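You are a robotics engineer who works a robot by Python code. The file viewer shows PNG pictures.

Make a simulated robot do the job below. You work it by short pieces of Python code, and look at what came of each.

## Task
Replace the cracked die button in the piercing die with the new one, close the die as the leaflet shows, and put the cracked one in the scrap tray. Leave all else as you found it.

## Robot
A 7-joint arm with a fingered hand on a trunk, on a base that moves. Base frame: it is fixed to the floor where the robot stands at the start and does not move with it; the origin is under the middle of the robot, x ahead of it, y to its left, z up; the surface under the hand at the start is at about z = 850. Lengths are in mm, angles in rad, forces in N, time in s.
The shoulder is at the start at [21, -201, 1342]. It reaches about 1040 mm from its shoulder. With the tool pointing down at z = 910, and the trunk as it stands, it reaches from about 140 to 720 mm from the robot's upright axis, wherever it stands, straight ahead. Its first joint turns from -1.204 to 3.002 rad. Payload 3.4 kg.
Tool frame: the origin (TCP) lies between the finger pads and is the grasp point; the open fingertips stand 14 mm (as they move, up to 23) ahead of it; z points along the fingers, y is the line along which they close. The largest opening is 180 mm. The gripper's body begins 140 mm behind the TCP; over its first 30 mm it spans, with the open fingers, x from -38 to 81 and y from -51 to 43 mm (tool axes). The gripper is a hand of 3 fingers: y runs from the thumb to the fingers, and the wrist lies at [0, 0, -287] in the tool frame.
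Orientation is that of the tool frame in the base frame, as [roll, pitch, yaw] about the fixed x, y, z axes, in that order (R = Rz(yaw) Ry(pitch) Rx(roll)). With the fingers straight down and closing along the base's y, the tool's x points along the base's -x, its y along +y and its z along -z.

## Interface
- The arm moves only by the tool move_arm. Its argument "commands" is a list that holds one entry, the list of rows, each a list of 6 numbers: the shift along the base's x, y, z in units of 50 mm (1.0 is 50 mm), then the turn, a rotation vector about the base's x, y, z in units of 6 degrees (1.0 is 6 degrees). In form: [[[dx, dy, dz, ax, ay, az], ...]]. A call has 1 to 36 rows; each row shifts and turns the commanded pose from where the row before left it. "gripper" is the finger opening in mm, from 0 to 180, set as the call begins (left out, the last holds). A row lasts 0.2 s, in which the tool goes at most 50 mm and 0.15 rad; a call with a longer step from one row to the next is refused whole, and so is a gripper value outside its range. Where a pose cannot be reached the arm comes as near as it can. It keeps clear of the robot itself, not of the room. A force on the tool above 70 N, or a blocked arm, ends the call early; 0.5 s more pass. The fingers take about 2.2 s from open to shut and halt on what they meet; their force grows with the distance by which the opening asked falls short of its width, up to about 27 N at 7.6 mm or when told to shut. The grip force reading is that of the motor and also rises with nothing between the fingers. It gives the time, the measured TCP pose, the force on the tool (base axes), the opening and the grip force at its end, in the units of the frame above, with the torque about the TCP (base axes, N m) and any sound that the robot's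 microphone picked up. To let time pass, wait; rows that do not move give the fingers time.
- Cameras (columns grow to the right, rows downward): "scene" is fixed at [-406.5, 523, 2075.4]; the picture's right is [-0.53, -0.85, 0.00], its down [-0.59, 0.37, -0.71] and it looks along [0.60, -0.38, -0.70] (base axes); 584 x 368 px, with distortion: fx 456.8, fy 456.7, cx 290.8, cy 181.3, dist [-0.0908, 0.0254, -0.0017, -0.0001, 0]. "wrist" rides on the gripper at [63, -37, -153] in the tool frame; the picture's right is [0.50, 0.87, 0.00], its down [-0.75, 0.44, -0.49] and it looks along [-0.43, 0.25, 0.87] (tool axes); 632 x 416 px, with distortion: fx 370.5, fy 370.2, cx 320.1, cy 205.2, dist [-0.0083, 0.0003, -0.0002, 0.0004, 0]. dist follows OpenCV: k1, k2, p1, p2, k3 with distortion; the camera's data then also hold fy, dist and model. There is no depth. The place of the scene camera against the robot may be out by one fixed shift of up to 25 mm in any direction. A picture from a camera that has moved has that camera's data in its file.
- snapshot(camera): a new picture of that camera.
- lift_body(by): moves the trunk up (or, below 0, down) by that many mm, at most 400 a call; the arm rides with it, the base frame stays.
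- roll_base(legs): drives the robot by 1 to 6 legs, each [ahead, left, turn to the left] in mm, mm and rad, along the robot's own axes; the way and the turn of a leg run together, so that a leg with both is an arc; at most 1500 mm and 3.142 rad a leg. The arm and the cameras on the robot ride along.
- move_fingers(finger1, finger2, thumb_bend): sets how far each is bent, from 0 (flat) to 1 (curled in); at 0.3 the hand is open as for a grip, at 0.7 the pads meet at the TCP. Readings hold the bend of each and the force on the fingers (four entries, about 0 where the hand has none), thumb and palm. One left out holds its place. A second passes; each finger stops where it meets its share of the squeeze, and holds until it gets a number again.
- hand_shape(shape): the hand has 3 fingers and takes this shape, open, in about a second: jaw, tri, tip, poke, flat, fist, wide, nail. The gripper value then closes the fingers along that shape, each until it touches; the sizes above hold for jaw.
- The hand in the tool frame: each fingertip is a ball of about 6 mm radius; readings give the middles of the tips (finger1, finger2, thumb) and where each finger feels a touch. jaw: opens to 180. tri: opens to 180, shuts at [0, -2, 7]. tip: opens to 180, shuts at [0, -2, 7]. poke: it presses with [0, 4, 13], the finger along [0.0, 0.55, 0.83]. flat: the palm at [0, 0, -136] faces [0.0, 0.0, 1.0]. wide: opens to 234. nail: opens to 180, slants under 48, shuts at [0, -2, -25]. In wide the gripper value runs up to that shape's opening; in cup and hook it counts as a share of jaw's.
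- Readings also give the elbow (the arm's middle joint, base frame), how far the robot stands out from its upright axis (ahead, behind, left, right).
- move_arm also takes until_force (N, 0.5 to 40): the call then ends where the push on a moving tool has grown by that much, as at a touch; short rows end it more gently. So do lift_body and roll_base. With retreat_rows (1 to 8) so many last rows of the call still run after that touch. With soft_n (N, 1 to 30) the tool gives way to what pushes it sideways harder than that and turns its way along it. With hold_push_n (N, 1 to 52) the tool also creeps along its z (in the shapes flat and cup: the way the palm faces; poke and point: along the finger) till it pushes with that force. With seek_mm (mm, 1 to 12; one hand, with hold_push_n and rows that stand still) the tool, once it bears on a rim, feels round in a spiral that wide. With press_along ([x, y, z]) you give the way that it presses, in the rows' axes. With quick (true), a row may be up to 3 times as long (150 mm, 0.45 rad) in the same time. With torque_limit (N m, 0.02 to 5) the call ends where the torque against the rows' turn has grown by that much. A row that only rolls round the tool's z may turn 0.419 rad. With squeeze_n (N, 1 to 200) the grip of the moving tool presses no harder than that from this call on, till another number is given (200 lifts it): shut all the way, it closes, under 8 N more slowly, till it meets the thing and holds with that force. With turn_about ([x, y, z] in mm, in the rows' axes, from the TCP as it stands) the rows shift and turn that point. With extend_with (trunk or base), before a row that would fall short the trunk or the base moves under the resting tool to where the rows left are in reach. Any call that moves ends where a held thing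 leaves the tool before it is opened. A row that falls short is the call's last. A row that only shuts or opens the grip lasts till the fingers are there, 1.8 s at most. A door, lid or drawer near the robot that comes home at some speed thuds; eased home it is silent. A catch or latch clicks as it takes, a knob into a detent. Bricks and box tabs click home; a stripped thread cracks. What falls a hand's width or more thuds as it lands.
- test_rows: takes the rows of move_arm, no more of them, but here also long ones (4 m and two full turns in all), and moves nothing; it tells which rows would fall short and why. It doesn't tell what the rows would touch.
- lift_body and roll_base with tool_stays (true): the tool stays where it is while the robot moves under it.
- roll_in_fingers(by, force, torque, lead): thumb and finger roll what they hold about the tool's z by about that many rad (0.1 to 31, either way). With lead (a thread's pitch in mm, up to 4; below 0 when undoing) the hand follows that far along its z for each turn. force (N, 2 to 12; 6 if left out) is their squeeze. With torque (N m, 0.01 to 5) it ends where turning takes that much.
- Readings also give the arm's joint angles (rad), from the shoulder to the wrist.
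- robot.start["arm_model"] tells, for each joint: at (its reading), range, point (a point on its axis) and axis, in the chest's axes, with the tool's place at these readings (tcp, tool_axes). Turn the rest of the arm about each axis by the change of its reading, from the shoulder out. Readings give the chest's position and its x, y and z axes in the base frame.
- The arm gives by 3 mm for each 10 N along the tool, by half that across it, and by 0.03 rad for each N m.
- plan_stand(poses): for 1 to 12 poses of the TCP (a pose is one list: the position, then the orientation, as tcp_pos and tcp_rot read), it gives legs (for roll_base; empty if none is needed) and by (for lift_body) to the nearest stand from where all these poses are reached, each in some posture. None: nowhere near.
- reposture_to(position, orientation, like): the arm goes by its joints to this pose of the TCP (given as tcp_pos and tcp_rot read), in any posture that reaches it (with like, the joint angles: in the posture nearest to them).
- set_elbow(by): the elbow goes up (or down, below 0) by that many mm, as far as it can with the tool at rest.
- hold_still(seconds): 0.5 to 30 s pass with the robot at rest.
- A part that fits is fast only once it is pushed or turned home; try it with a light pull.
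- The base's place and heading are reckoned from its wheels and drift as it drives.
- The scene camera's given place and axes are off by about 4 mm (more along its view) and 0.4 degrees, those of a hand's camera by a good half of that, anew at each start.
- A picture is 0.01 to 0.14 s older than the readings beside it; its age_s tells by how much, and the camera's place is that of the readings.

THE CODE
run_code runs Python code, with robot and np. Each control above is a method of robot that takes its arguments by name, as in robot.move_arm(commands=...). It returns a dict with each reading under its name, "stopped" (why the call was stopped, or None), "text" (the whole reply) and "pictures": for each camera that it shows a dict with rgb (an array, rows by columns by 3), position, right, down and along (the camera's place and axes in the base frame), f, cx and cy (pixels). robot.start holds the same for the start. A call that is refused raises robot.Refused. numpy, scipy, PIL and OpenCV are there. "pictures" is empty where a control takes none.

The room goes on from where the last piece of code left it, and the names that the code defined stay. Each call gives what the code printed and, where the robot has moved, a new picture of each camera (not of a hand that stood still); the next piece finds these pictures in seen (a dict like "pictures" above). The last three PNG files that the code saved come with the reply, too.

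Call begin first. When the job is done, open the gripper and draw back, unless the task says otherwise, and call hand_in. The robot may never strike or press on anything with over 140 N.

Request:
begin()

```text
The code runs in /workdir/runs/start0.
time: 0.0
tcp_pos: [458.8, -414.4, 1046.8]
tcp_rot: [-3.141, -0.002, 3.14]
force: [-0.5, 0.3, -0.3]
torque: [0.01, -0.02, 0.02]
gripper_width: 179.8
grip_force: 0.1
shape: jaw
bend: [0.3, 0.3, 0.3]
finger forces: [0.1, 0.0, 0.0, 0.1, 0.0, 0.1]
fingertips: [[82.7, 47.9, 6.6], [-83.5, 47.7, 7.5], [-1.0, -96.1, 6.8]]
joint angles: [-0.635, 2.021, 0.326, 1.735, -1.257, 1.175, 1.888]
elbow: [148.2, -540.0, 1466.4]
trunk travel left (down, up): [-448.0, 95.0]
robot x, y, heading: [-4.0, -0.1, -0.002]
stands out: [551.0, 255.0, 236.0, 630.0]
chest position: [4.2, -7.1, 1342.1]
chest axes: [[1.0, 0.0, -0.0071], [0.0, 1.0, 0.0058], [0.0071, -0.0058, 1.0]]
at 0 s; pictures: scene, wrist
```

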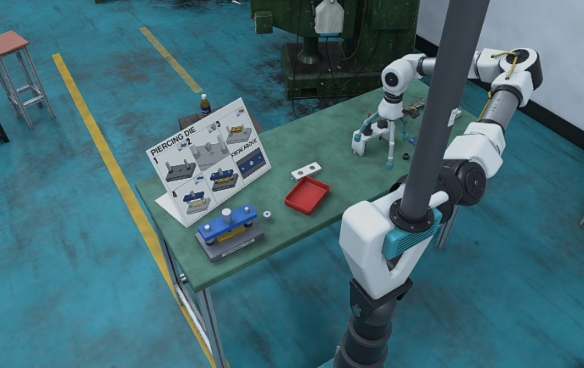

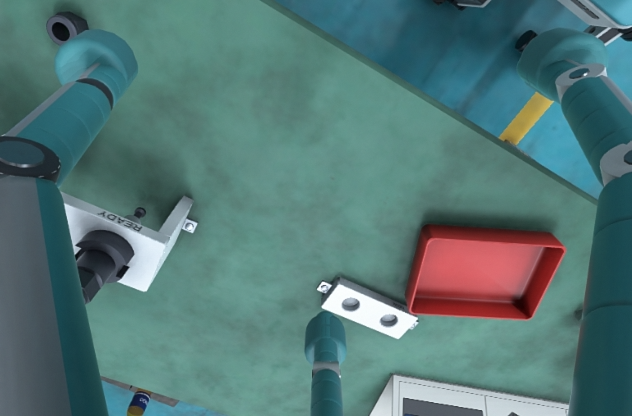

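```python
import numpy as np, cv2
from PIL import Image
s=robot.start
print({k:(v if k not in('pictures','text') else None) for k,v in s.items()})
for k,p in s['pictures'].items():
    print(k,{a:b for a,b in p.items() if a!='rgb'})
im=s['pictures']['scene']['rgb']
Image.fromarray(im[80:300,130:350]).resize((1100,1100),Image.BICUBIC).save('a.png')
Image.fromarray(im[50:250,300:500]).resize((1000,1000),Image.BICUBIC).save('b.png')
```

```text
{'stopped': None, 'text': None, 'time': 0.0, 'tcp_pos': [458.8, -414.4, 1046.8], 'tcp_rot': [-3.141, -0.002, 3.14], 'force': [-0.5, 0.3, -0.3], 'torque': [0.01, -0.02, 0.02], 'gripper_width': 179.8, 'grip_force': 0.1, 'shape': 'jaw', 'bend': [0.3, 0.3, 0.3], 'finger forces': [0.1, 0.0, 0.0, 0.1, 0.0, 0.1], 'fingertips': [[82.7, 47.9, 6.6], [-83.5, 47.7, 7.5], [-1.0, -96.1, 6.8]], 'joint angles': [-0.635, 2.021, 0.326, 1.735, -1.257, 1.175, 1.888], 'elbow': [148.2, -540.0, 1466.4], 'trunk travel left (down, up)': [-448.0, 95.0], 'robot x, y, heading': [-4.0, -0.1, -0.002], 'stands out': [551.0, 255.0, 236.0, 630.0], 'chest position': [4.2, -7.1, 1342.1], 'chest axes': [[1.0, 0.0, -0.0071], [0.0, 1.0, 0.0058], [0.0071, -0.0058, 1.0]], 'pictures': None, 'arm_model': {'at': [-0.63565, 2.02074, 0.32725, 1.73503, -1.25699, 1.17443, 1.88827], 'range': [[-1.15192, 2.96706], [-0.40143, 2.56563], [-2.56563, 2.56563], [0.03491, 2.51327], [-2.86234, 2.86234], [-2.00713, 2.00713], [-3.00197, 3.00197]], 'point': [[17.1, -118.3, 1.3], [17.1, -193.2, 1.7], [46.9, -296.9, 42.8], [146.2, -534.5, 128.1], [259.3, -530.0, 94.2], [451.2, -398.7, 1.2], [451.6, -399.2, -53.8]], 'axis': [[0.0, -1.0, 0.0058], [-0.806, 0.0035, 0.5919], [0.2575, -0.8984, 0.3558], [0.2457, 0.417, 0.8751], [0.8799, 0.2829, -0.3819], [-0.311, 0.9503, -0.0128], [0.0082, -0.0108, -0.9999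]], 'slides': [False, False, False, False, False, False, False], 'tcp': [453.5, -401.7, -286.0], 'tool_axes': [[-1.0, 0.0011, -0.0082], [0.0012, 0.9999, -0.0108], [0.0082, -0.0108, -0.9999]]}}
scene {'position': array([-406.5,  523. , 2075.4]), 'right': array([-0.533 , -0.8461,  0.    ]), 'down': array([-0.5944,  0.3744, -0.7117]), 'along': array([ 0.6022, -0.3793, -0.7025]), 'f': 456.8, 'cx': 290.8, 'cy': 181.3, 'fy': 456.7, 'dist': array([-0.0908,  0.0254, -0.0017, -0.0001,  0.    ]), 'model': 'radial', 'age_s': 0.033}
wrist {'position': array([ 394.5, -451.2, 1200.1]), 'right': array([-4.986e-01,  8.668e-01,  5.000e-04]), 'down': array([0.7556, 0.4343, 0.4903]), 'along': array([ 0.4248,  0.2449, -0.8716]), 'f': 370.5, 'cx': 320.1, 'cy': 205.2, 'fy': 370.2, 'dist': array([-0.0083,  0.0003, -0.0002,  0.0004,  0.    ]), 'model': 'radial', 'age_s': 0.044}
at 0 s; pictures: a.png, b.png
```

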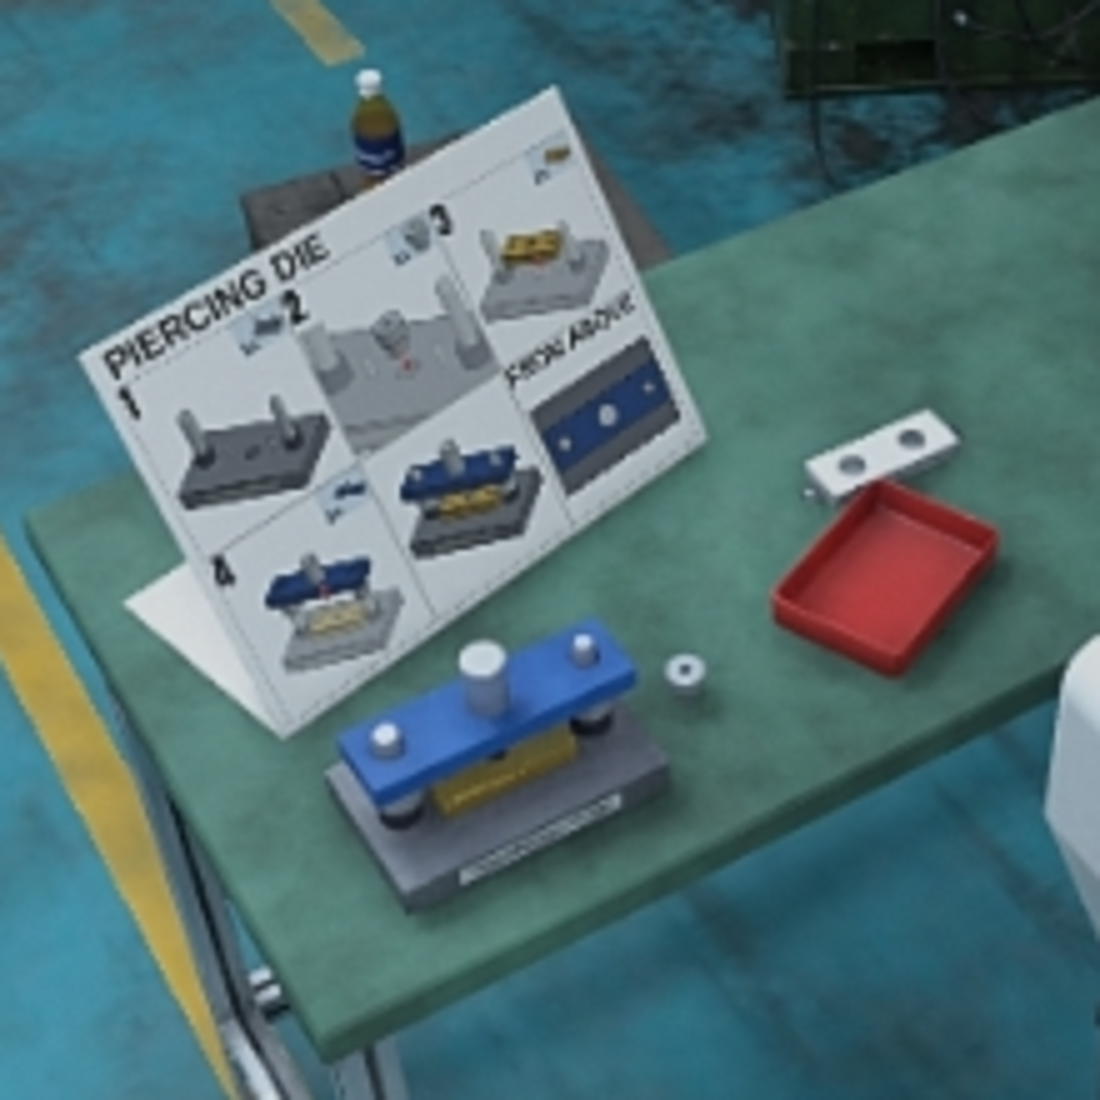

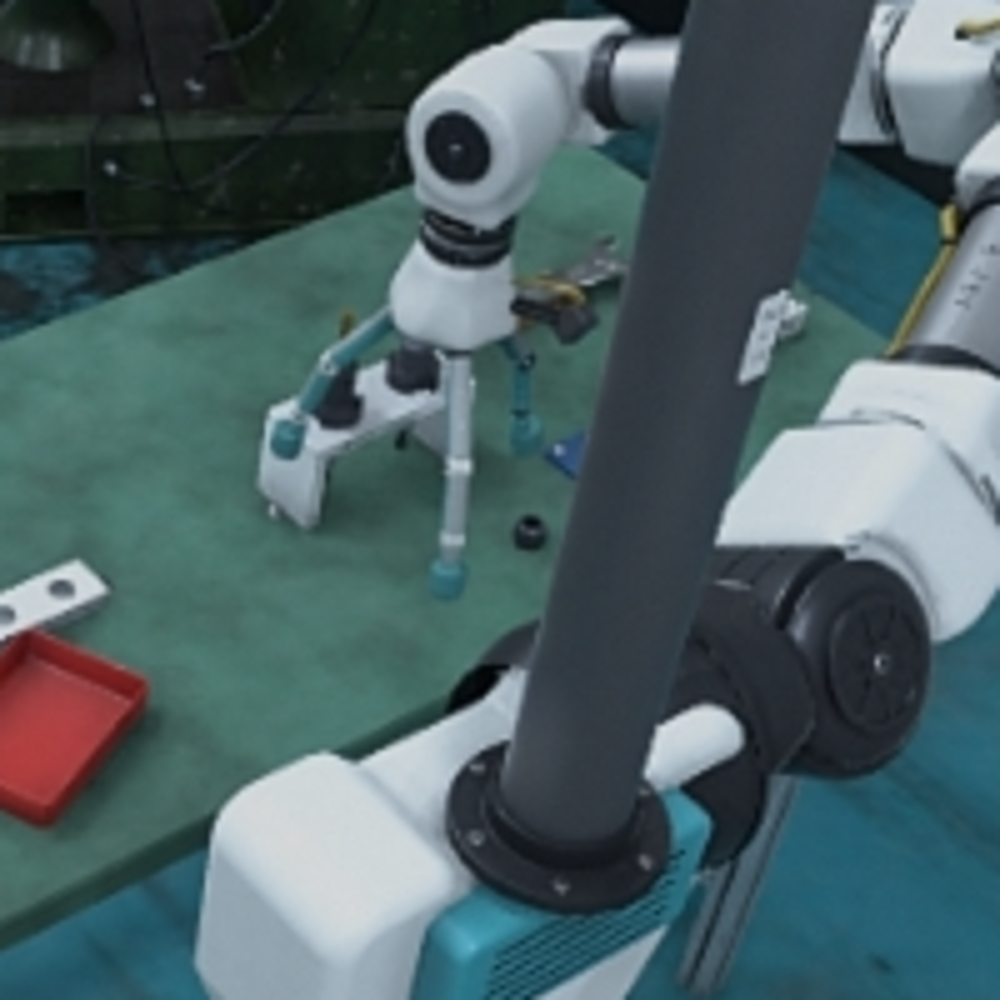

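```python
from scipy.spatial.transform import Rotation as Rot
def K(p): return np.array([[p['f'],0,p['cx']],[0,p.get('fy',p['f']),p['cy']],[0,0,1.]])
def ray(p,u,v):
    n=cv2.undistortPoints(np.array([[[u,v]]],float),K(p),np.array(p['dist'],float))[0,0]
    d=np.array(p['right'])*n[0]+np.array(p['down'])*n[1]+np.array(p['along'])
    return np.array(p['position'],float),d/np.linalg.norm(d)
def onz(p,u,v,z):
    o,d=ray(p,u,v); return o+d*(z-o[2])/d[2]
def proj(p,X):
    X=np.atleast_2d(np.array(X,float))-np.array(p['position'])
    c=np.stack([X@p['right'],X@p['down'],X@p['along']],1)
    uv,_=cv2.projectPoints(c,np.zeros(3),np.zeros(3),K(p),np.array(p['dist'],float))
    return uv[:,0]
def tri(obs):
    A=np.zeros((3,3));b=np.zeros(3);R=[]
    for p,u,v in obs:
        o,d=ray(p,u,v);M=np.eye(3)-np.outer(d,d);A+=M;b+=M@o;R.append((o,M))
    X=np.linalg.solve(A,b)
    return X,[round(float(np.linalg.norm(M@(X-o))),2) for o,M in R]
np.set_printoptions(precision=2,suppress=True,linewidth=150)
sc0=s['pictures']['scene']; w0=s['pictures']['wrist']
def a2(u,v): return (130+u/5-.5,80+v/5-.5)
for n,(u,v,z) in dict(newb=(685,670,870),shank=(483,660,985),p1=(385,735,960),p2=(583,645,960),basefl=(410,910,850),basefr=(668,790,850),tray1=(775,600,875),tray2=(895,660,875),tray3=(998,530,875),tray4=(878,483,875),leafL=(283,740,850),leafR=(706,440,850),leafback=(125,603,850),tableFL=(327,1040,850),tableBL=(25,515,850),tabF=(1060,650,850),hold1=(850,465,870),hold2=(912,438,870)).items():
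    print(n,onz(sc0,*a2(u,v),z))
print(tri([(sc0,*a2(850,465)),(w0,389,320)]),tri([(sc0,*a2(912,438)),(w0,351,304)]))
print(tri([(sc0,*a2(775,600)),(w0,566,248)]))
```

```text
newb [536.1   30.07 870.  ]
shank [522.08 182.17 985.  ]
p1 [519.31 255.8  960.  ]
p2 [520.25 112.67 960.  ]
basefl [466.64 278.4  850.  ]
basefr [463.79  86.2  850.  ]
tray1 [555.72 -56.28 875.  ]
tray2 [461.75 -97.26 875.  ]
tray3 [ 528.01 -233.48  875.  ]
tray4 [ 617.37 -185.85  875.  ]
leafL [644.24 292.04 850.  ]
leafR [ 751.64 -112.88  850.  ]
leafback [828.33 340.31 850.  ]
tableFL [404.37 365.21 850.  ]
tableBL [958.48 373.97 850.  ]
tabF [ 424.33 -215.98  850.  ]
hold1 [ 649.65 -181.61  870.  ]
hold2 [ 649.52 -238.88  870.  ]
(array([ 665.54, -191.47,  853.87]), [1.33, 1.33]) (array([ 665.69, -249.52,  854.09]), [1.68, 1.68])
(array([507.45, -61.28, 869.95]), [43.13, 43.13])
at 0 s; pictures: none, as the robot has not moved
```

```python
state={'r':robot.start}
def keep(r):
    state['r']=r; return r
def pose(r=None):
    r=r or state['r']; return np.array(r['tcp_pos'],float),Rot.from_euler('xyz',r['tcp_rot'])
def brief(r):
    print('t',r['time'],'pos',r['tcp_pos'],'rot',r['tcp_rot'],'F',r['force'],'T',r['torque'],'w',r['gripper_width'],'gf',r['grip_force'],'stop',r['stopped'])
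def Rdown(yaw_deg=0):
    return Rot.from_euler('z',yaw_deg,degrees=True)*Rot.from_matrix(np.diag([-1.,1,-1]))
def rows_to(p,R=None,step=40,astep=0.12,frm=None):
    p0,R0=frm or pose()
    d=np.array(p,float)-p0
    rv=(R*R0.inv()).as_rotvec() if R is not None else np.zeros(3)
    n=int(max(1,np.ceil(np.linalg.norm(d)/step),np.ceil(np.linalg.norm(rv)/astep)))
    return [list(d/n/50)+list(np.degrees(rv)/n/6) for _ in range(n)]
def mv(rows,quiet=False,**kw):
    r=keep(robot.move_arm(commands=[[[float(x) for x in row] for row in rows]],**kw))
    if not quiet: brief(r)
    return r
def goto(p,R=None,step=40,astep=0.12,**kw):
    rows=rows_to(p,R,step,astep)
    while len(rows)>36:
        r=mv(rows[:36],**kw); rows=rows[36:]
        if r['stopped']: return r
    return mv(rows,**kw)
def shift(d,step=40,**kw):
    d=np.array(d,float); n=int(max(1,np.ceil(np.linalg.norm(d)/step)))
    return mv([list(d/n/50)+[0,0,0]]*n,**kw)
def snap(c='wrist'):
    return robot.snapshot(camera=c)['pictures'][c]
def crop(p,box,sc,name,rot=False):
    im=Image.fromarray(p['rgb'][box[1]:box[3],box[0]:box[2]])
    im=im.resize((int(im.width*sc),int(im.height*sc)),Image.BICUBIC)
    if rot: im=im.rotate(180)
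    im.save(name)
r=shift([-20,0,70])
r=keep(robot.roll_base(legs=[[0,300,0]])); print(r['text'])
```

```text
t 1.9 pos [437.8, -412.5, 1118.8] rot [3.14, -0.002, 3.14] F [0.3, -0.1, 0.0] T [0.02, -0.02, 0.03] w 179.8 gf 0.1 stop None
time: 4.8
tcp_pos: [437.9, -122.4, 1116.8]
tcp_rot: [3.137, -0.002, 3.134]
force: [0.1, 0.2, 0.9]
torque: [-0.02, 0.0, 0.0]
gripper_width: 179.8
grip_force: 0.1
shape: jaw
bend: [0.3, 0.3, 0.3]
finger forces: [0.1, 0.1, 0.1, 0.0, 0.0, 0.0]
fingertips: [[82.7, 47.9, 6.6], [-83.5, 47.7, 7.5], [-1.0, -96.1, 6.8]]
joint angles: [-0.415, 1.97, 0.29, 1.77, -1.236, 1.351, 1.876]
elbow: [113.3, -257.5, 1474.5]
trunk travel left (down, up): [-448.0, 95.0]
robot x, y, heading: [1.3, 295.6, -0.001]
stands out: [531.0, 268.0, 250.0, 635.0]
chest position: [6.3, 291.9, 1343.0]
chest axes: [[1.0, -0.0051, -0.0066], [0.0051, 1.0, 0.0034], [0.0066, -0.0034, 1.0]]
at 5 s; pictures: scene, wrist
```

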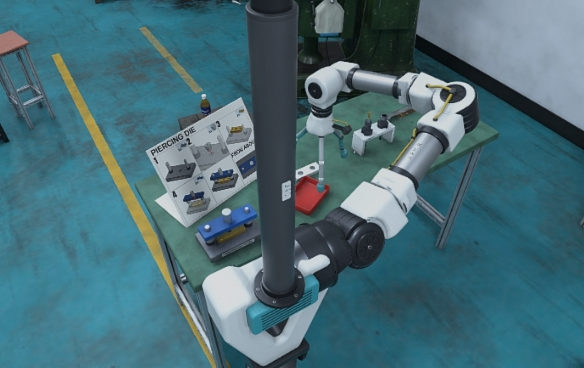

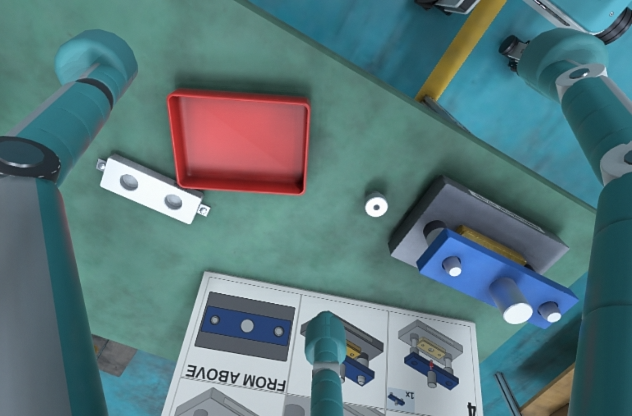

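```python
w1=seen['wrist']; sc1=seen['scene']
p0,R0=pose(robot.start)
Rc=np.stack([w0['right'],w0['down'],w0['along']],1)
RcT=R0.as_matrix().T@Rc; pcT=R0.as_matrix().T@(w0['position']-p0)
print(RcT,pcT)
def look(campos,target,up=(0,0,1)):
    a=np.array(target,float)-np.array(campos,float);a/=np.linalg.norm(a)
    d=np.array(up,float)-a*(a@np.array(up,float));d/=np.linalg.norm(d)
    r_=np.cross(d,a)
    R=Rot.from_matrix(np.stack([r_,d,a],1)@RcT.T)
    return np.array(campos,float)-R.apply(pcT),R
print('newb',tri([(sc0,*a2(685,670)),(w1,376,207)]))
print('shank',tri([(sc0,*a2(483,660)),(w1,517,313)]))
print('p1',tri([(sc0,*a2(385,735)),(w1,553,316)]))
print('p2',tri([(sc0,*a2(583,645)),(w1,454,269)]))
print('leafR',tri([(sc0,*a2(706,440)),(w1,205,272)]))
print('leafL',tri([(sc0,*a2(283,740)),(w1,475,321)]))
print('hold',tri([(w0,389,320),(w1,173,201)]),tri([(w0,351,304),(w1,129,182)]))
p,R=look([440,20,1220],[740,100,1000]); print(p,R.as_euler('xyz'),R.as_matrix())
print(robot.test_rows(commands=[rows_to(p,R)])['text'])
```

```text
[[ 0.5  -0.75 -0.43]
 [ 0.87  0.44  0.25]
 [-0.   -0.49  0.87]] [  64.55  -36.99 -153.15]
newb (array([546.52,  22.98, 853.47]), [2.12, 2.12])
shank (array([530.19, 179.09, 975.14]), [0.22, 0.22])
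p1 (array([527.66, 252.94, 948.26]), [1.1, 1.1])
p2 (array([533.46, 105.97, 941.89]), [1.45, 1.45])
leafR (array([ 783.85, -129.63,  819.02]), [2.13, 2.13])
leafL (array([651.07, 289.99, 839.29]), [1.8, 1.8])
hold (array([ 650.  , -207.09,  875.51]), [0.14, 0.14]) (array([ 651.43, -260.88,  874.68]), [0.1, 0.1])
[ 568.12   53.91 1113.11] [2.91 0.38 2.83] [[-0.89  0.21  0.41]
 [ 0.28  0.95  0.11]
 [-0.37  0.21 -0.9 ]]
every row is in reach
fingertips at the last pose, as now bent (base frame): [[507.0, 126.0, 1087.0], [654.0, 79.0, 1148.0], [550.0, -35.0, 1088.0]]
at 5 s; pictures: scene, wrist
```

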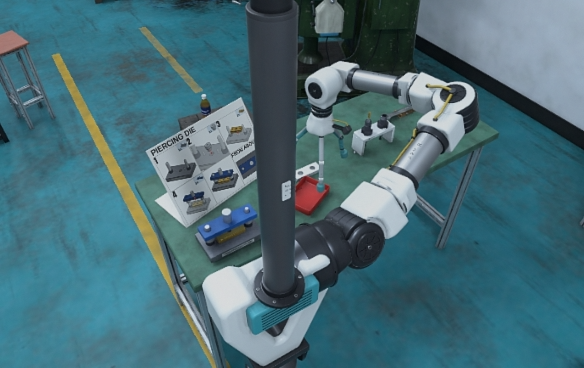

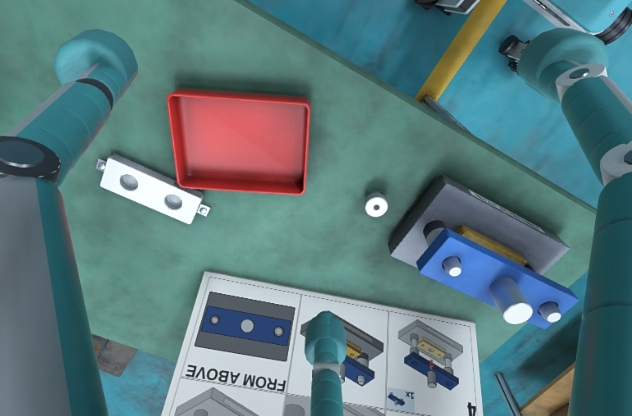

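```python
r=goto(p,R)
w2=snap(); crop(w2,(0,0,632,416),2,'a.png',True)
```

```text
t 6.8 pos [566.9, 44.3, 1111.3] rot [2.901, 0.375, 2.828] F [0.2, -1.2, 0.3] T [0.05, 0.0, 0.04] w 179.8 gf 0.1 stop None
at 7 s; pictures: scene, wrist, a.png
```

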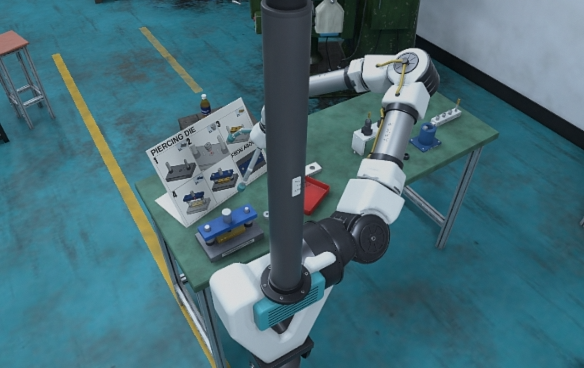

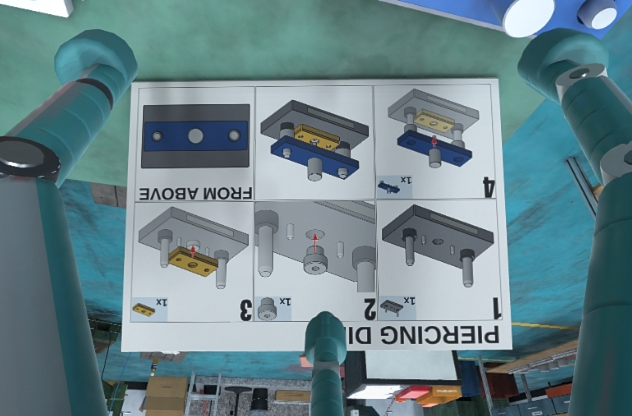

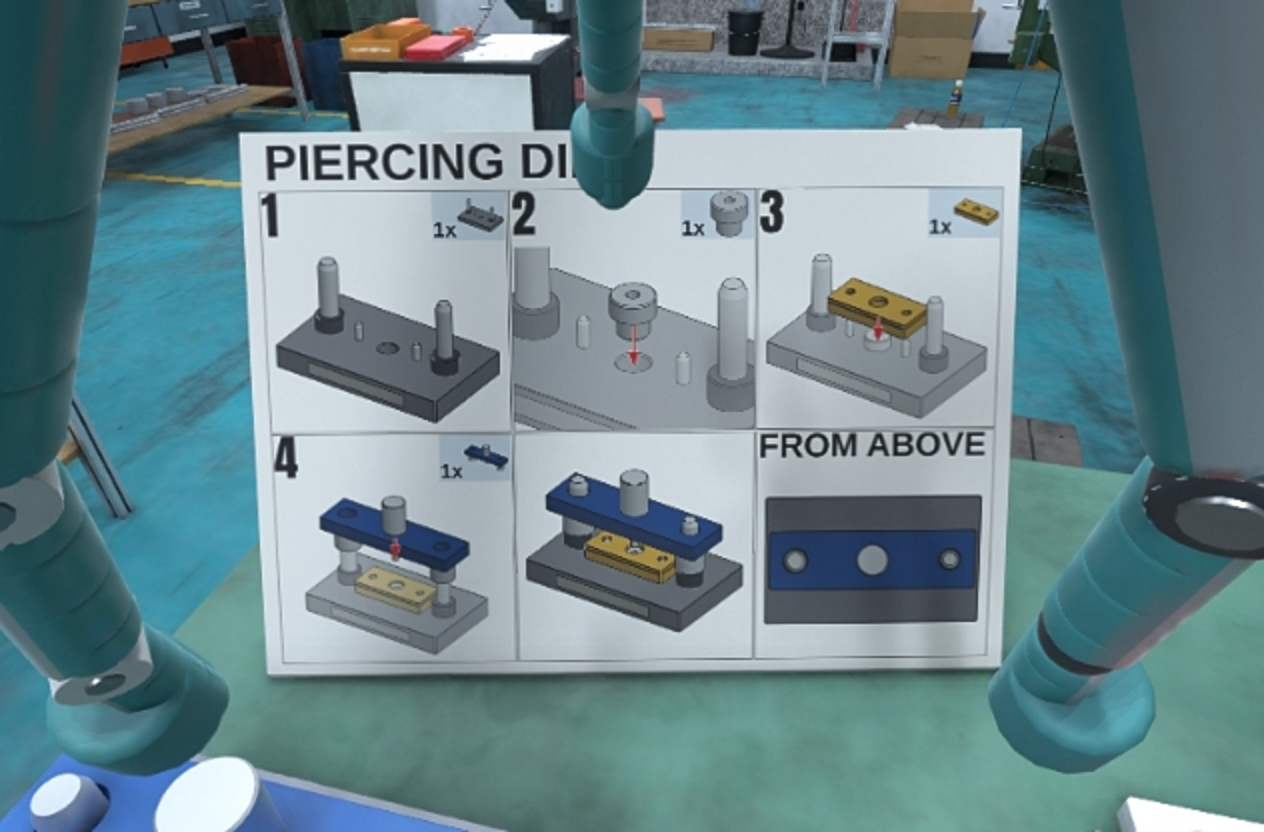

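```python
print(r['text'])
crop(w2,(250,80,510,325),4.5,'a.png',True)
crop(w2,(125,80,385,325),4.5,'b.png',True)
```

```text
time: 6.8
tcp_pos: [566.9, 44.3, 1111.3]
tcp_rot: [2.901, 0.375, 2.828]
force: [0.2, -1.2, 0.3]
torque: [0.05, 0.0, 0.04]
gripper_width: 179.8
grip_force: 0.1
shape: jaw
bend: [0.3, 0.3, 0.3]
finger forces: [0.1, 0.0, 0.0, 0.0, 0.1, 0.1]
fingertips: [[82.7, 47.9, 6.6], [-83.5, 47.7, 7.5], [-1.0, -96.1, 6.8]]
joint angles: [-0.66, 2.295, 0.463, 1.899, -1.342, 0.712, 2.599]
elbow: [207.2, -188.0, 1532.0]
joints allow a turn about the tool's z of: [0.698, -5.585]
trunk travel left (down, up): [-448.0, 95.0]
robot x, y, heading: [-1.1, 290.8, -0.006]
stands out: [664.0, 272.0, 252.0, 583.0]
chest position: [5.5, 279.2, 1339.8]
chest axes: [[1.0, -0.0052, -0.0072], [0.0053, 0.9999, 0.0106], [0.0071, -0.0106, 0.9999]]
at 7 s; pictures: a.png, b.png
```

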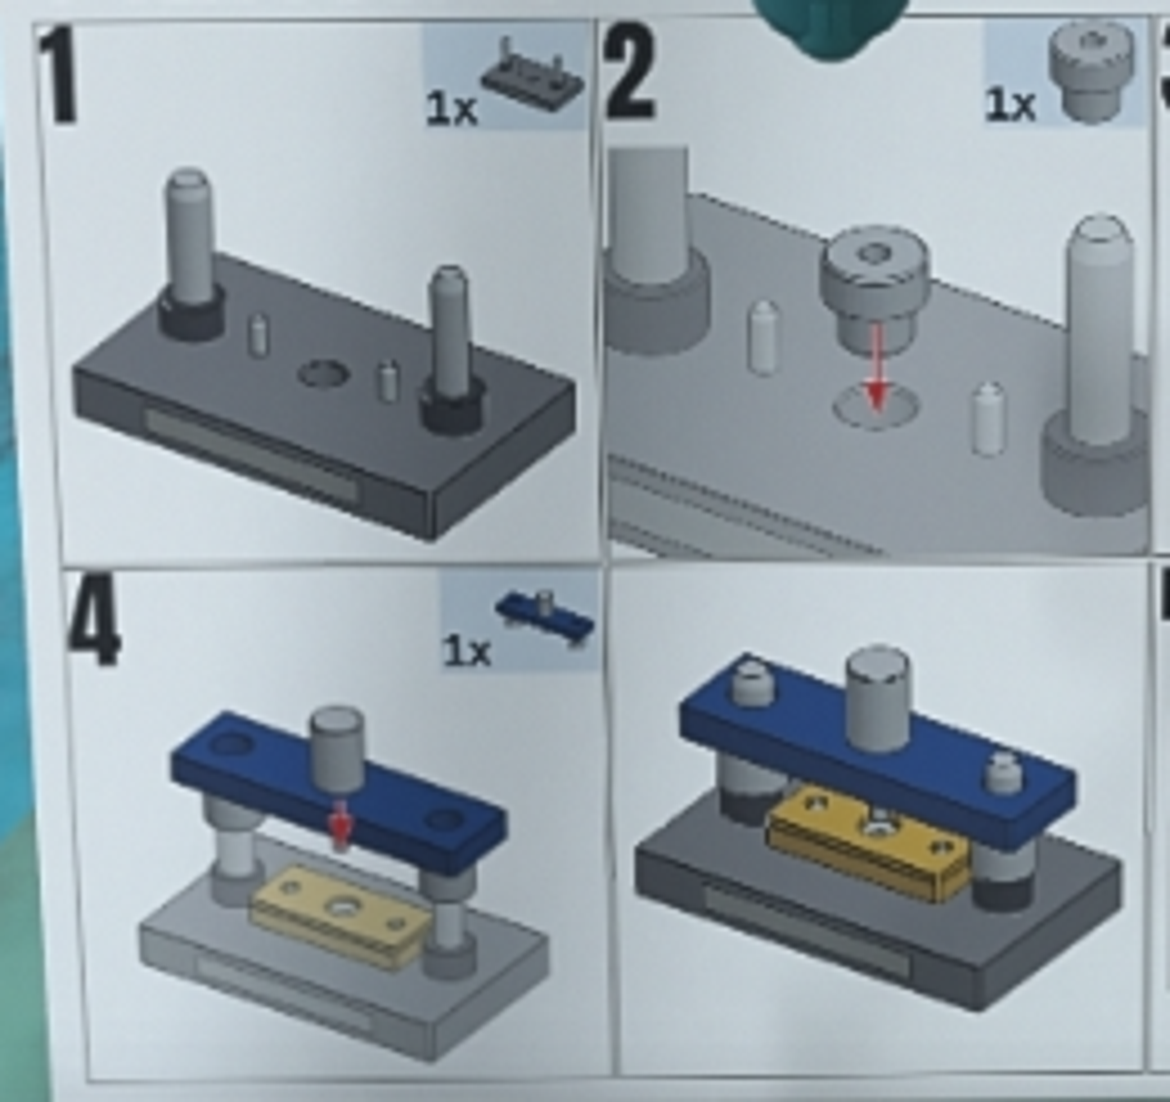

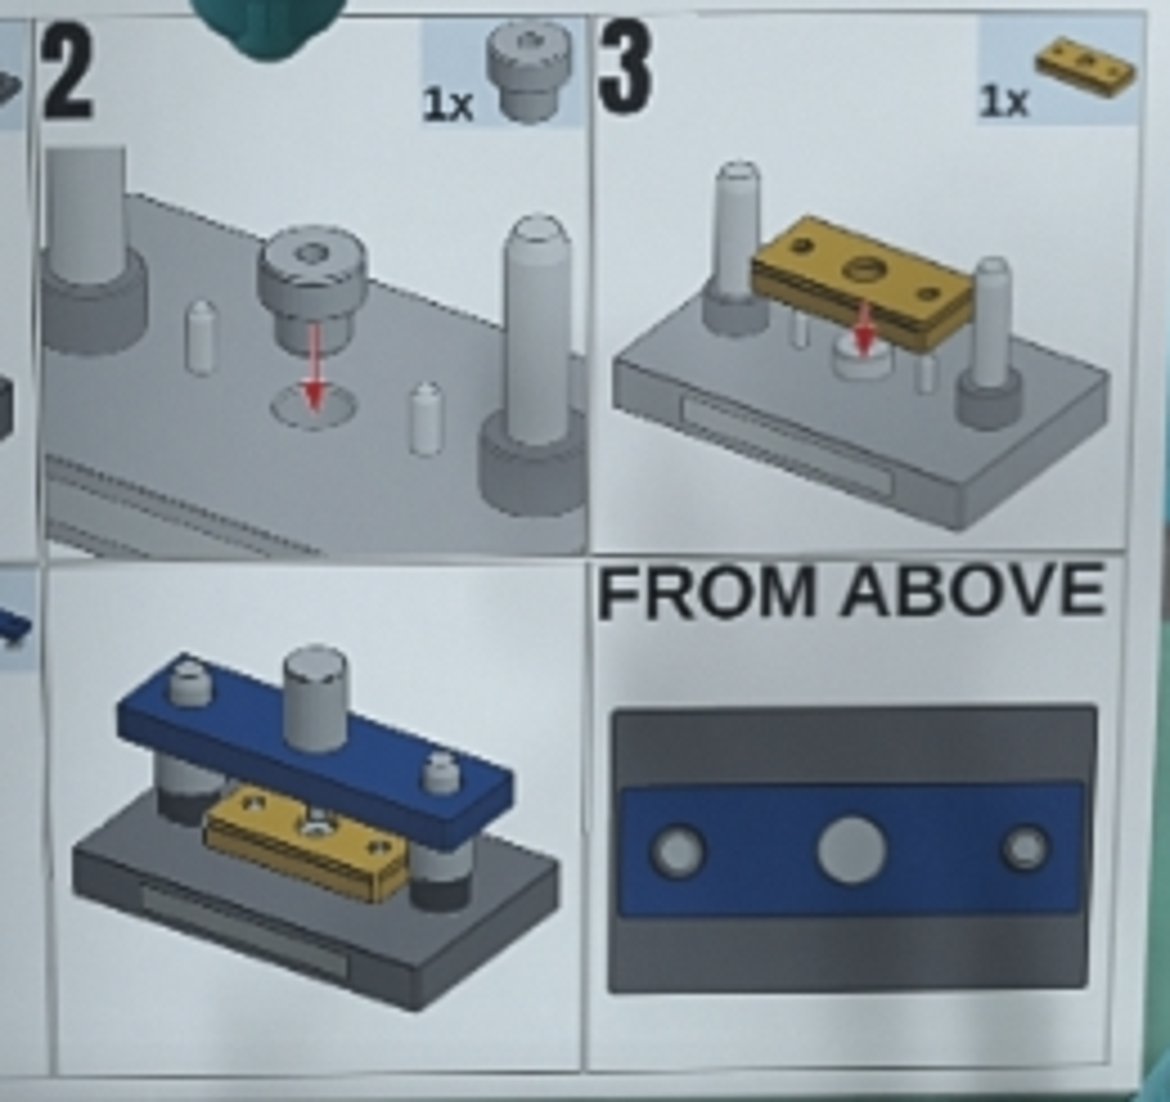

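```python
r=goto([500,150,1100],Rdown(-30))
r=goto([500,180,1030],Rdown(-30))
print(r['text'])
w3=snap(); crop(w3,(0,0,632,416),2,'a.png',True)
```

```text
t 8.6 pos [499.0, 155.5, 1102.8] rot [-3.139, -0.004, 2.624] F [0.2, -1.0, -0.9] T [0.01, -0.01, 0.05] w 179.8 gf 0.0 stop None
t 9.8 pos [504.3, 189.1, 1030.2] rot [-3.133, -0.001, 2.627] F [1.0, 0.3, 0.3] T [0.01, -0.01, 0.0] w 179.8 gf 0.2 stop None
time: 9.8
tcp_pos: [504.3, 189.1, 1030.2]
tcp_rot: [-3.133, -0.001, 2.627]
force: [1.0, 0.3, 0.3]
torque: [0.01, -0.01, 0.0]
gripper_width: 179.8
grip_force: 0.2
shape: jaw
bend: [0.3, 0.3, 0.3]
finger forces: [0.0, 0.0, 0.0, 0.0, 0.0, 0.0]
fingertips: [[82.7, 47.9, 6.6], [-83.5, 47.7, 7.5], [-1.0, -96.1, 6.8]]
joint angles: [-1.152, 2.576, 0.92, 1.702, -1.253, 1.141, 3.03]
elbow: [340.1, -90.6, 1460.1]
joints allow a turn about the tool's z of: [0.0, -5.934]
trunk travel left (down, up): [-448.0, 95.0]
robot x, y, heading: [1.0, 292.9, -0.008]
stands out: [614.0, 268.0, 251.0, 474.0]
chest position: [6.6, 293.8, 1342.7]
chest axes: [[1.0, -0.005, -0.0081], [0.005, 1.0, 0.0022], [0.0081, -0.0023, 1.0]]
at 10 s; pictures: scene, wrist, a.png
```

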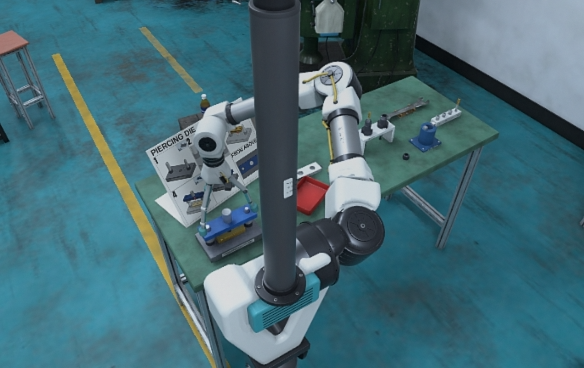

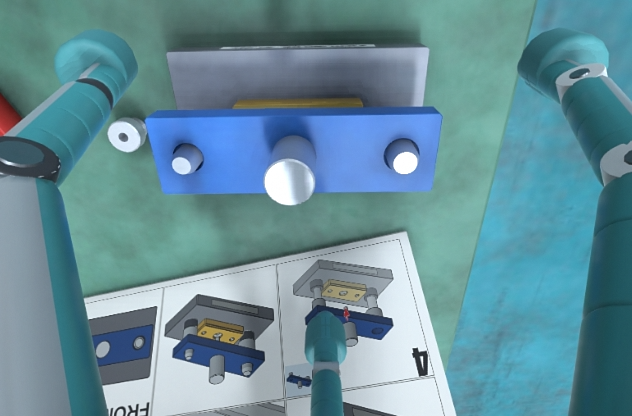

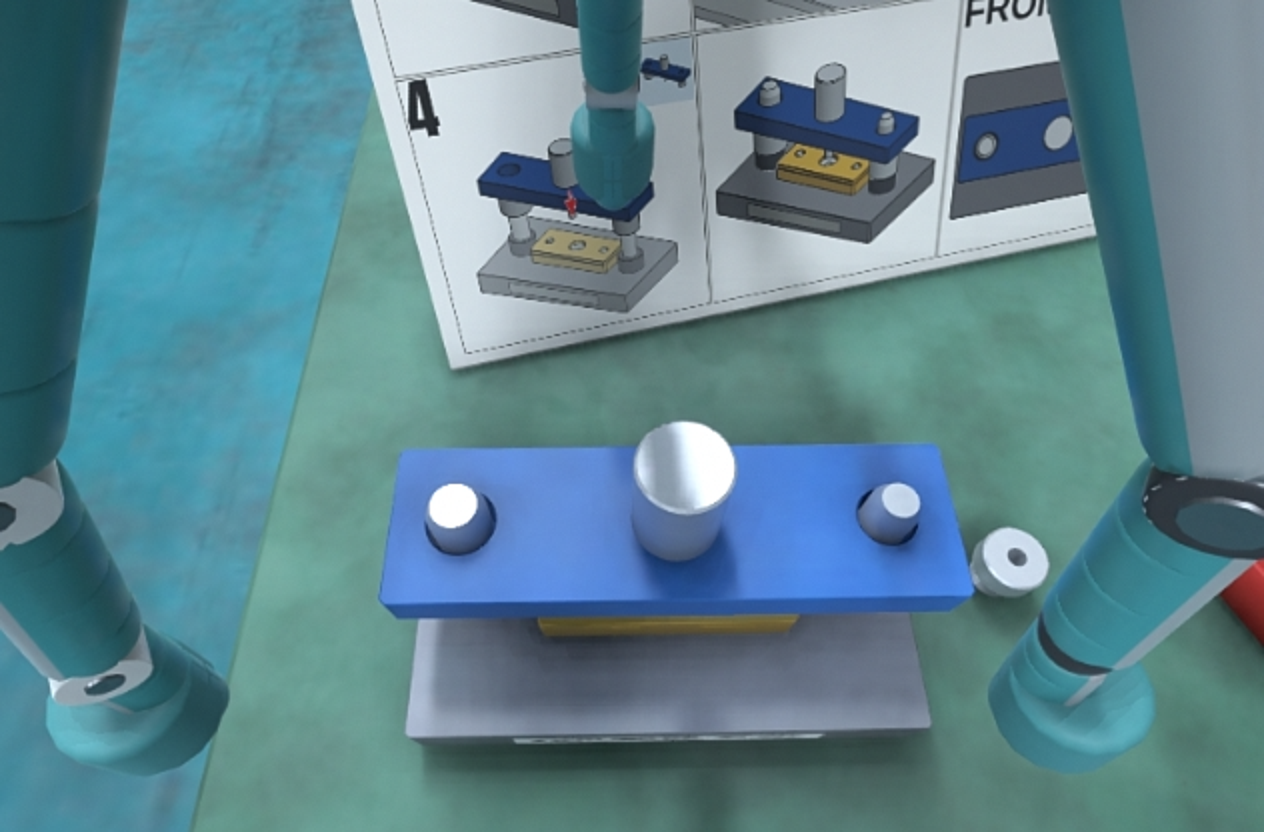

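```python
def fine(p,R=None,n=3,tol=0.6,**kw):
    for i in range(n):
        p0,R0=pose()
        e=np.linalg.norm(np.array(p)-p0); ea=0 if R is None else (R*R0.inv()).magnitude()
        if e<tol and ea<0.004: break
        r=goto(p,R,quiet=True,**kw)
        if r['stopped']: break
    brief(state['r']); return state['r']
r=goto([520,160,1040],Rdown(30)); print(r['joint angles'],r['chest position'],r['robot x, y, heading'])
w4=snap(); crop(w4,(0,0,632,416),2,'a.png',True)
r=goto([530,160,1030],Rdown(90)); print(r['joint angles'],r['chest position'],r['robot x, y, heading'])
w5=snap(); crop(w5,(0,0,632,416),2,'b.png',True)
```

```text
t 12.2 pos [517.5, 158.5, 1040.5] rot [3.14, 0.012, -2.625] F [-0.3, 0.7, 0.0] T [-0.01, -0.02, -0.01] w 179.8 gf 0.1 stop None
[-1.159, 2.496, 0.949, 1.686, -1.276, 1.176, 1.93] [6.7, 289.8, 1343.9] [-0.5, 294.9, -0.005]
t 14.5 pos [529.8, 159.7, 1028.1] rot [3.139, -0.003, -1.578] F [-0.5, -1.1, -0.8] T [-0.01, 0.01, 0.0] w 179.8 gf 0.1 stop None
[-1.161, 2.545, 0.902, 1.628, -1.237, 1.15, 0.846] [7.0, 289.9, 1343.9] [-0.5, 294.9, -0.005]
at 15 s; pictures: scene, wrist, a.png, b.png
```

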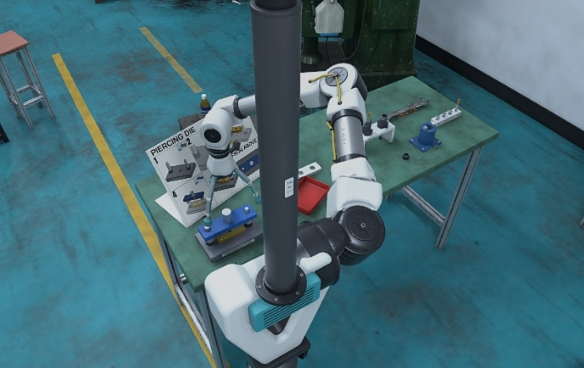

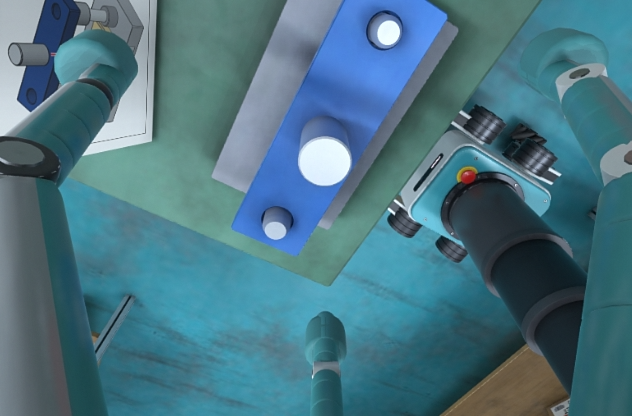

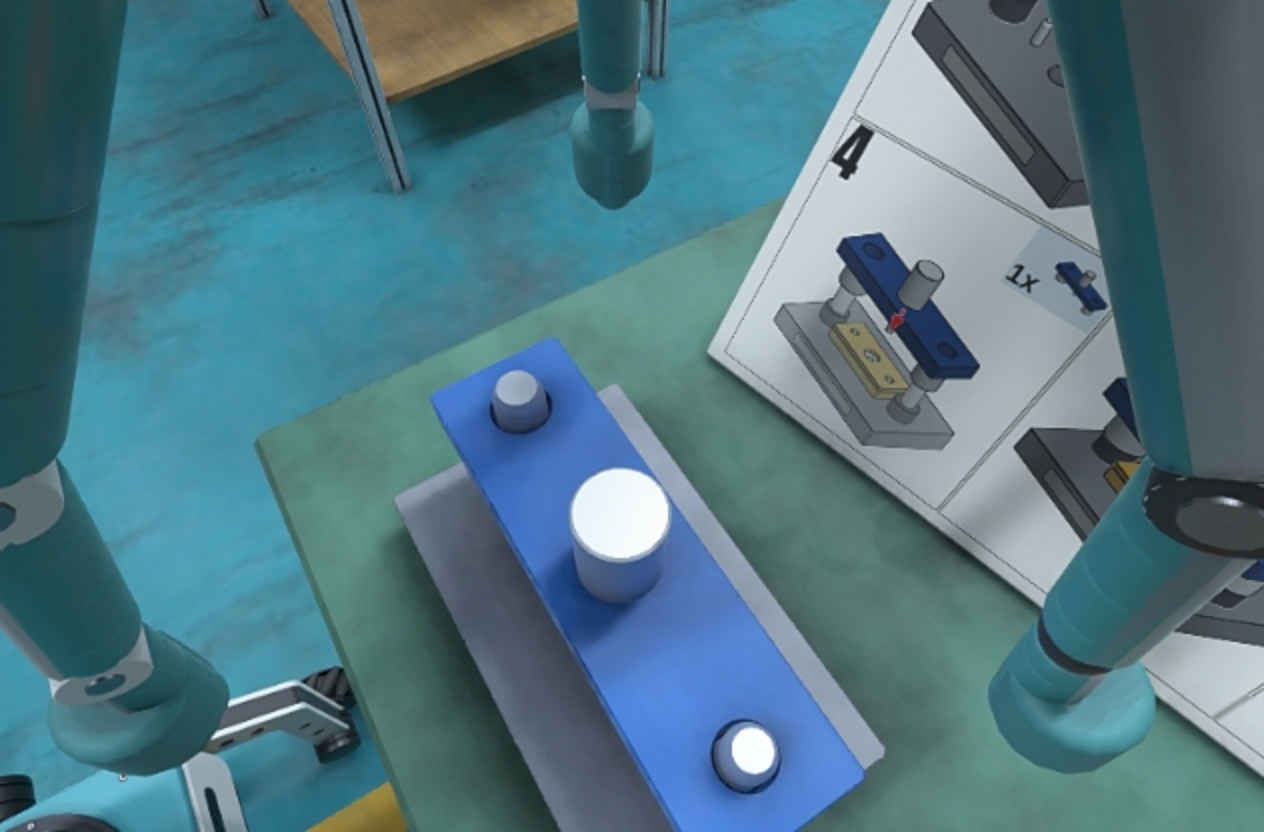

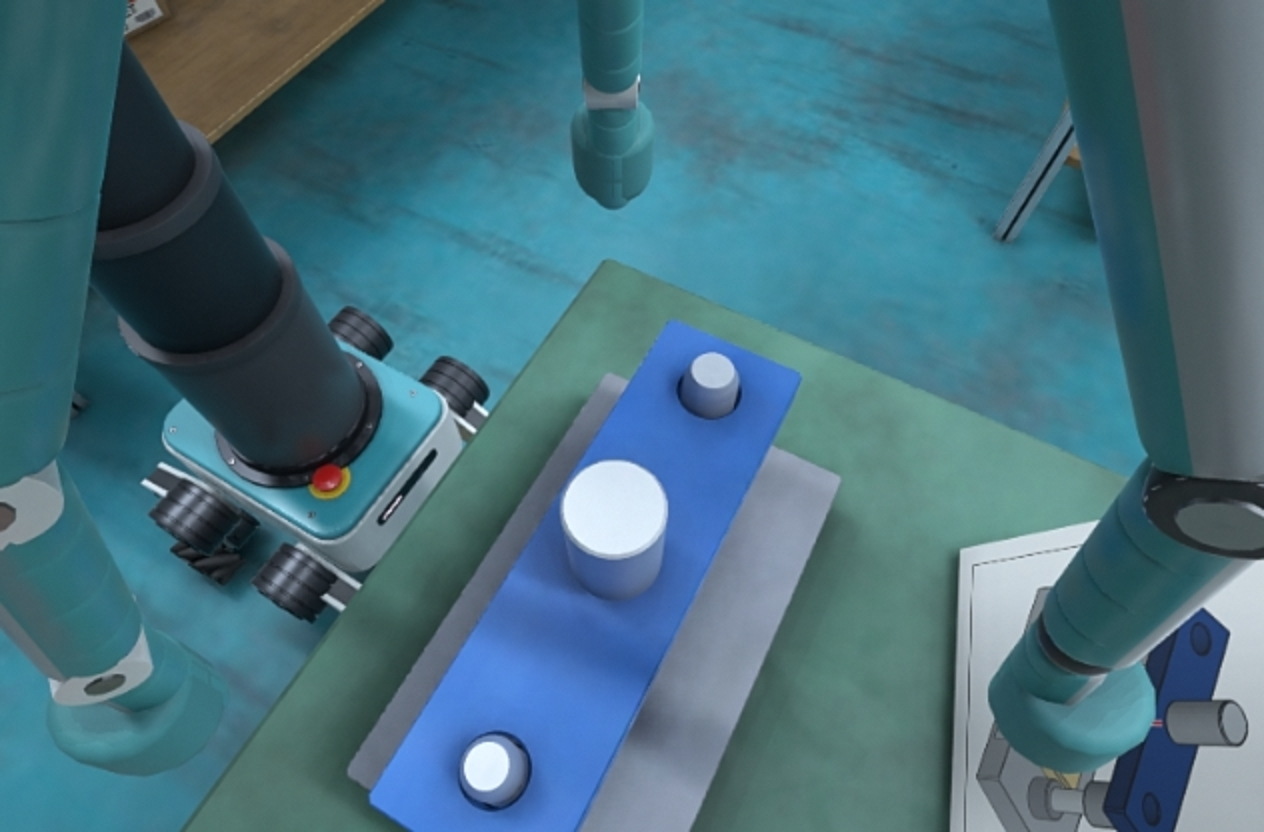

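```python
def u2(U,V): return (631.5-U/2,415.5-V/2)
print('shank',tri([(w3,*u2(685,467)),(w4,*u2(620,513)),(w5,*u2(615,508))]))
print('p1',tri([(w3,*u2(453,505)),(w4,*u2(517,387)),(w5,*u2(712,370))]))
print('p2',tri([(w3,*u2(901,500)),(w4,*u2(754,748)),(w5,*u2(486,769))]))
print('c_left_back',tri([(w3,*u2(401,450)),(w4,*u2(554,337)),(w5,*u2(801,373))]))
print('c_left_front',tri([(w3,*u2(381,603)),(w4,*u2(431,397)),(w5,*u2(671,319))]))
print('base_left_front',tri([(w3,*u2(406,737)),(w4,*u2(394,498)),(w5,*u2(607,373))]))
r=keep(robot.set_elbow(by=-120)); brief(r); print(r['joint angles'],r['elbow'],r['chest position'],r['robot x, y, heading'])
```

```text
shank (array([524.09, 167.61, 985.83]), [3.46, 0.45, 3.47])
p1 (array([521.81, 240.15, 959.96]), [3.73, 0.17, 3.65])
p2 (array([526.31,  93.94, 958.74]), [3.54, 0.85, 4.16])
c_left_back (array([548.72, 264.77, 944.94]), [3.85, 0.64, 3.22])
c_left_front (array([493.68, 262.84, 945.12]), [3.82, 0.63, 3.23])
base_left_front (array([460.8 , 266.69, 876.71]), [4.04, 0.41, 4.11])
t 15.0 pos [529.8, 159.6, 1028.0] rot [3.139, -0.003, -1.578] F [-0.5, -0.8, -0.1] T [0.0, -0.03, -0.02] w 179.8 gf 0.1 stop None
[-1.161, 2.543, 0.902, 1.63, -1.237, 1.15, 0.846] [335.7, -103.7, 1459.1] [7.0, 289.9, 1343.9] [-0.5, 294.9, -0.005]
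at 15 s; pictures: scene, wrist
```

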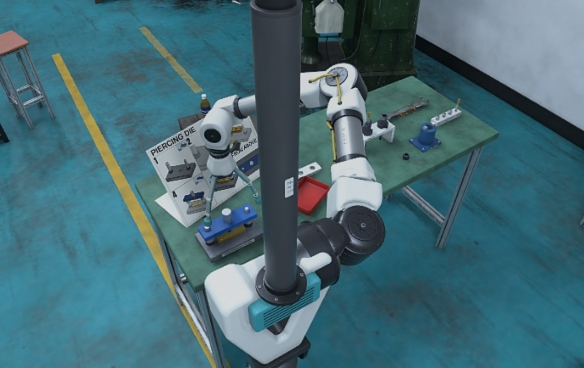

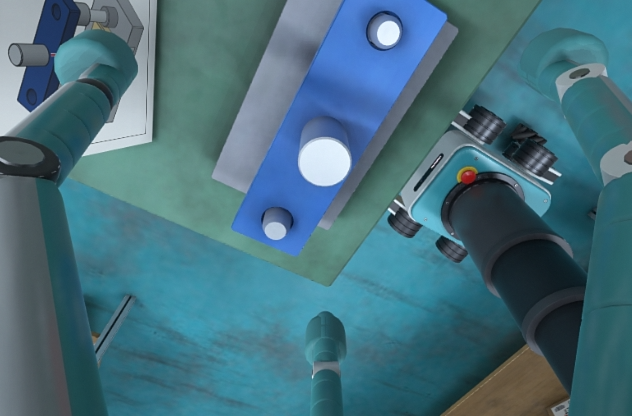

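```python
r=shift([0,0,40])
r=keep(robot.roll_base(legs=[[0,20,0.5]],tool_stays=True)); print(r['text'])
```

```text
t 15.9 pos [530.0, 158.5, 1068.1] rot [3.139, -0.004, -1.572] F [0.2, 0.7, -0.2] T [0.01, -0.01, -0.01] w 179.8 gf 0.1 stop None
time: 21.1
tcp_pos: [533.2, 164.8, 1070.0]
tcp_rot: [3.141, -0.002, -1.56]
force: [-0.1, 0.2, 0.9]
torque: [0.0, -0.05, -0.06]
gripper_width: 179.8
grip_force: 0.1
shape: jaw
bend: [0.3, 0.3, 0.3]
finger forces: [0.1, 0.0, 0.0, 0.0, 0.1, 0.0]
fingertips: [[82.7, 47.9, 6.6], [-83.5, 47.7, 7.5], [-1.0, -96.1, 6.8]]
joint angles: [-0.686, 1.749, 0.646, 1.95, -1.471, 1.477, 0.977]
elbow: [358.1, -142.9, 1391.5]
trunk travel left (down, up): [-446.0, 96.0]
robot x, y, heading: [-0.1, 313.9, 0.505]
stands out: [490.0, 275.0, 253.0, 660.0]
chest position: [3.3, 309.0, 1340.3]
chest axes: [[0.8749, 0.4842, -0.0069], [-0.4842, 0.8749, 0.0057], [0.0088, -0.0016, 1.0]]
at 21 s; pictures: scene, wrist
```

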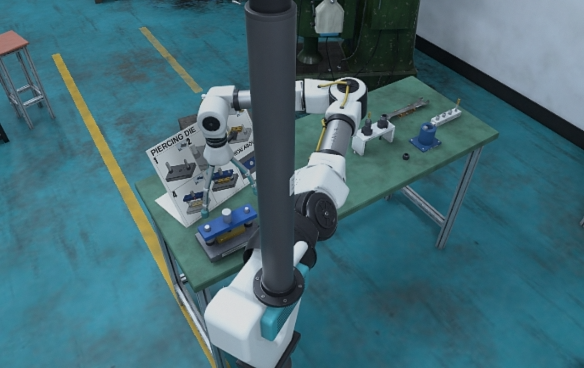

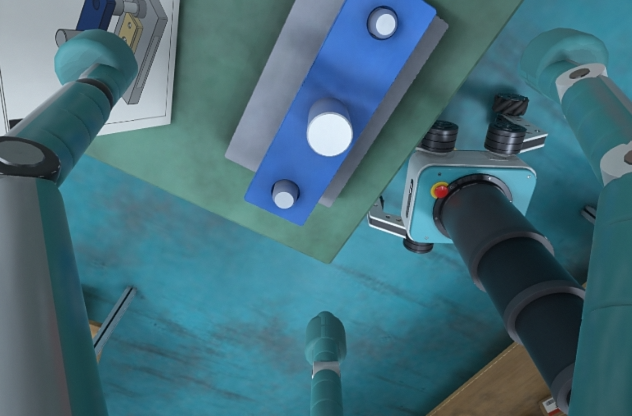

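```python
V=[]
def view(p,R,**kw):
    r=goto(p,R,quiet=True,**kw); r=keep(robot.hold_still(seconds=0.5)); brief(r)
    print('   ',r['joint angles'],r['chest position'],r['robot x, y, heading'])
    w=snap(); w['tcp']=pose(r); return w
for y in (90,150,210,270):
    V.append(view([527,170,1040],Rdown(y)))
def sheet(ps,name,nc=2,sc=1):
    ims=[p['rgb'] if isinstance(p,dict) else p for p in ps]
    while len(ims)%nc: ims.append(np.zeros_like(ims[0]))
    im=np.vstack([np.hstack(ims[i:i+nc]) for i in range(0,len(ims),nc)])
    Image.fromarray(im).resize((int(im.shape[1]*sc),int(im.shape[0]*sc)),Image.BICUBIC).save(name)
sheet(V,'a.png')
```

```text
t 22.4 pos [525.5, 171.0, 1038.0] rot [3.138, -0.003, -1.567] F [0.2, 0.1, 0.1] T [-0.02, -0.03, 0.03] w 179.8 gf 0.1 stop None
    [-0.733, 1.765, 0.607, 1.969, -1.497, 1.395, 1.016] [3.4, 308.6, 1340.3] [0.1, 313.7, 0.505]
t 25.2 pos [528.5, 168.9, 1040.0] rot [3.141, 0.005, -0.53] F [0.7, -0.7, -0.6] T [-0.02, 0.0, 0.02] w 179.8 gf 0.0 stop None
    [-0.749, 1.751, 0.634, 1.96, -1.497, 1.405, -0.038] [4.1, 309.1, 1341.3] [0.1, 313.8, 0.505]
t 28.1 pos [525.4, 169.8, 1040.1] rot [-3.132, -0.002, 0.527] F [-0.3, 0.7, 0.0] T [-0.02, 0.03, 0.0] w 179.8 gf 0.0 stop None
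    [-0.675, 1.754, 0.576, 1.97, -1.482, 1.407, -1.091] [4.6, 308.7, 1333.3] [0.1, 313.8, 0.505]
t 31.0 pos [528.0, 169.0, 1039.4] rot [3.138, -0.003, 1.572] F [-0.8, -0.4, -0.5] T [0.02, 0.03, -0.01] w 179.8 gf 0.1 stop None
    [-0.688, 1.759, 0.588, 1.965, -1.487, 1.407, -2.135] [4.7, 308.7, 1333.0] [0.1, 313.8, 0.505]
at 31 s; pictures: scene, wrist, a.png
```

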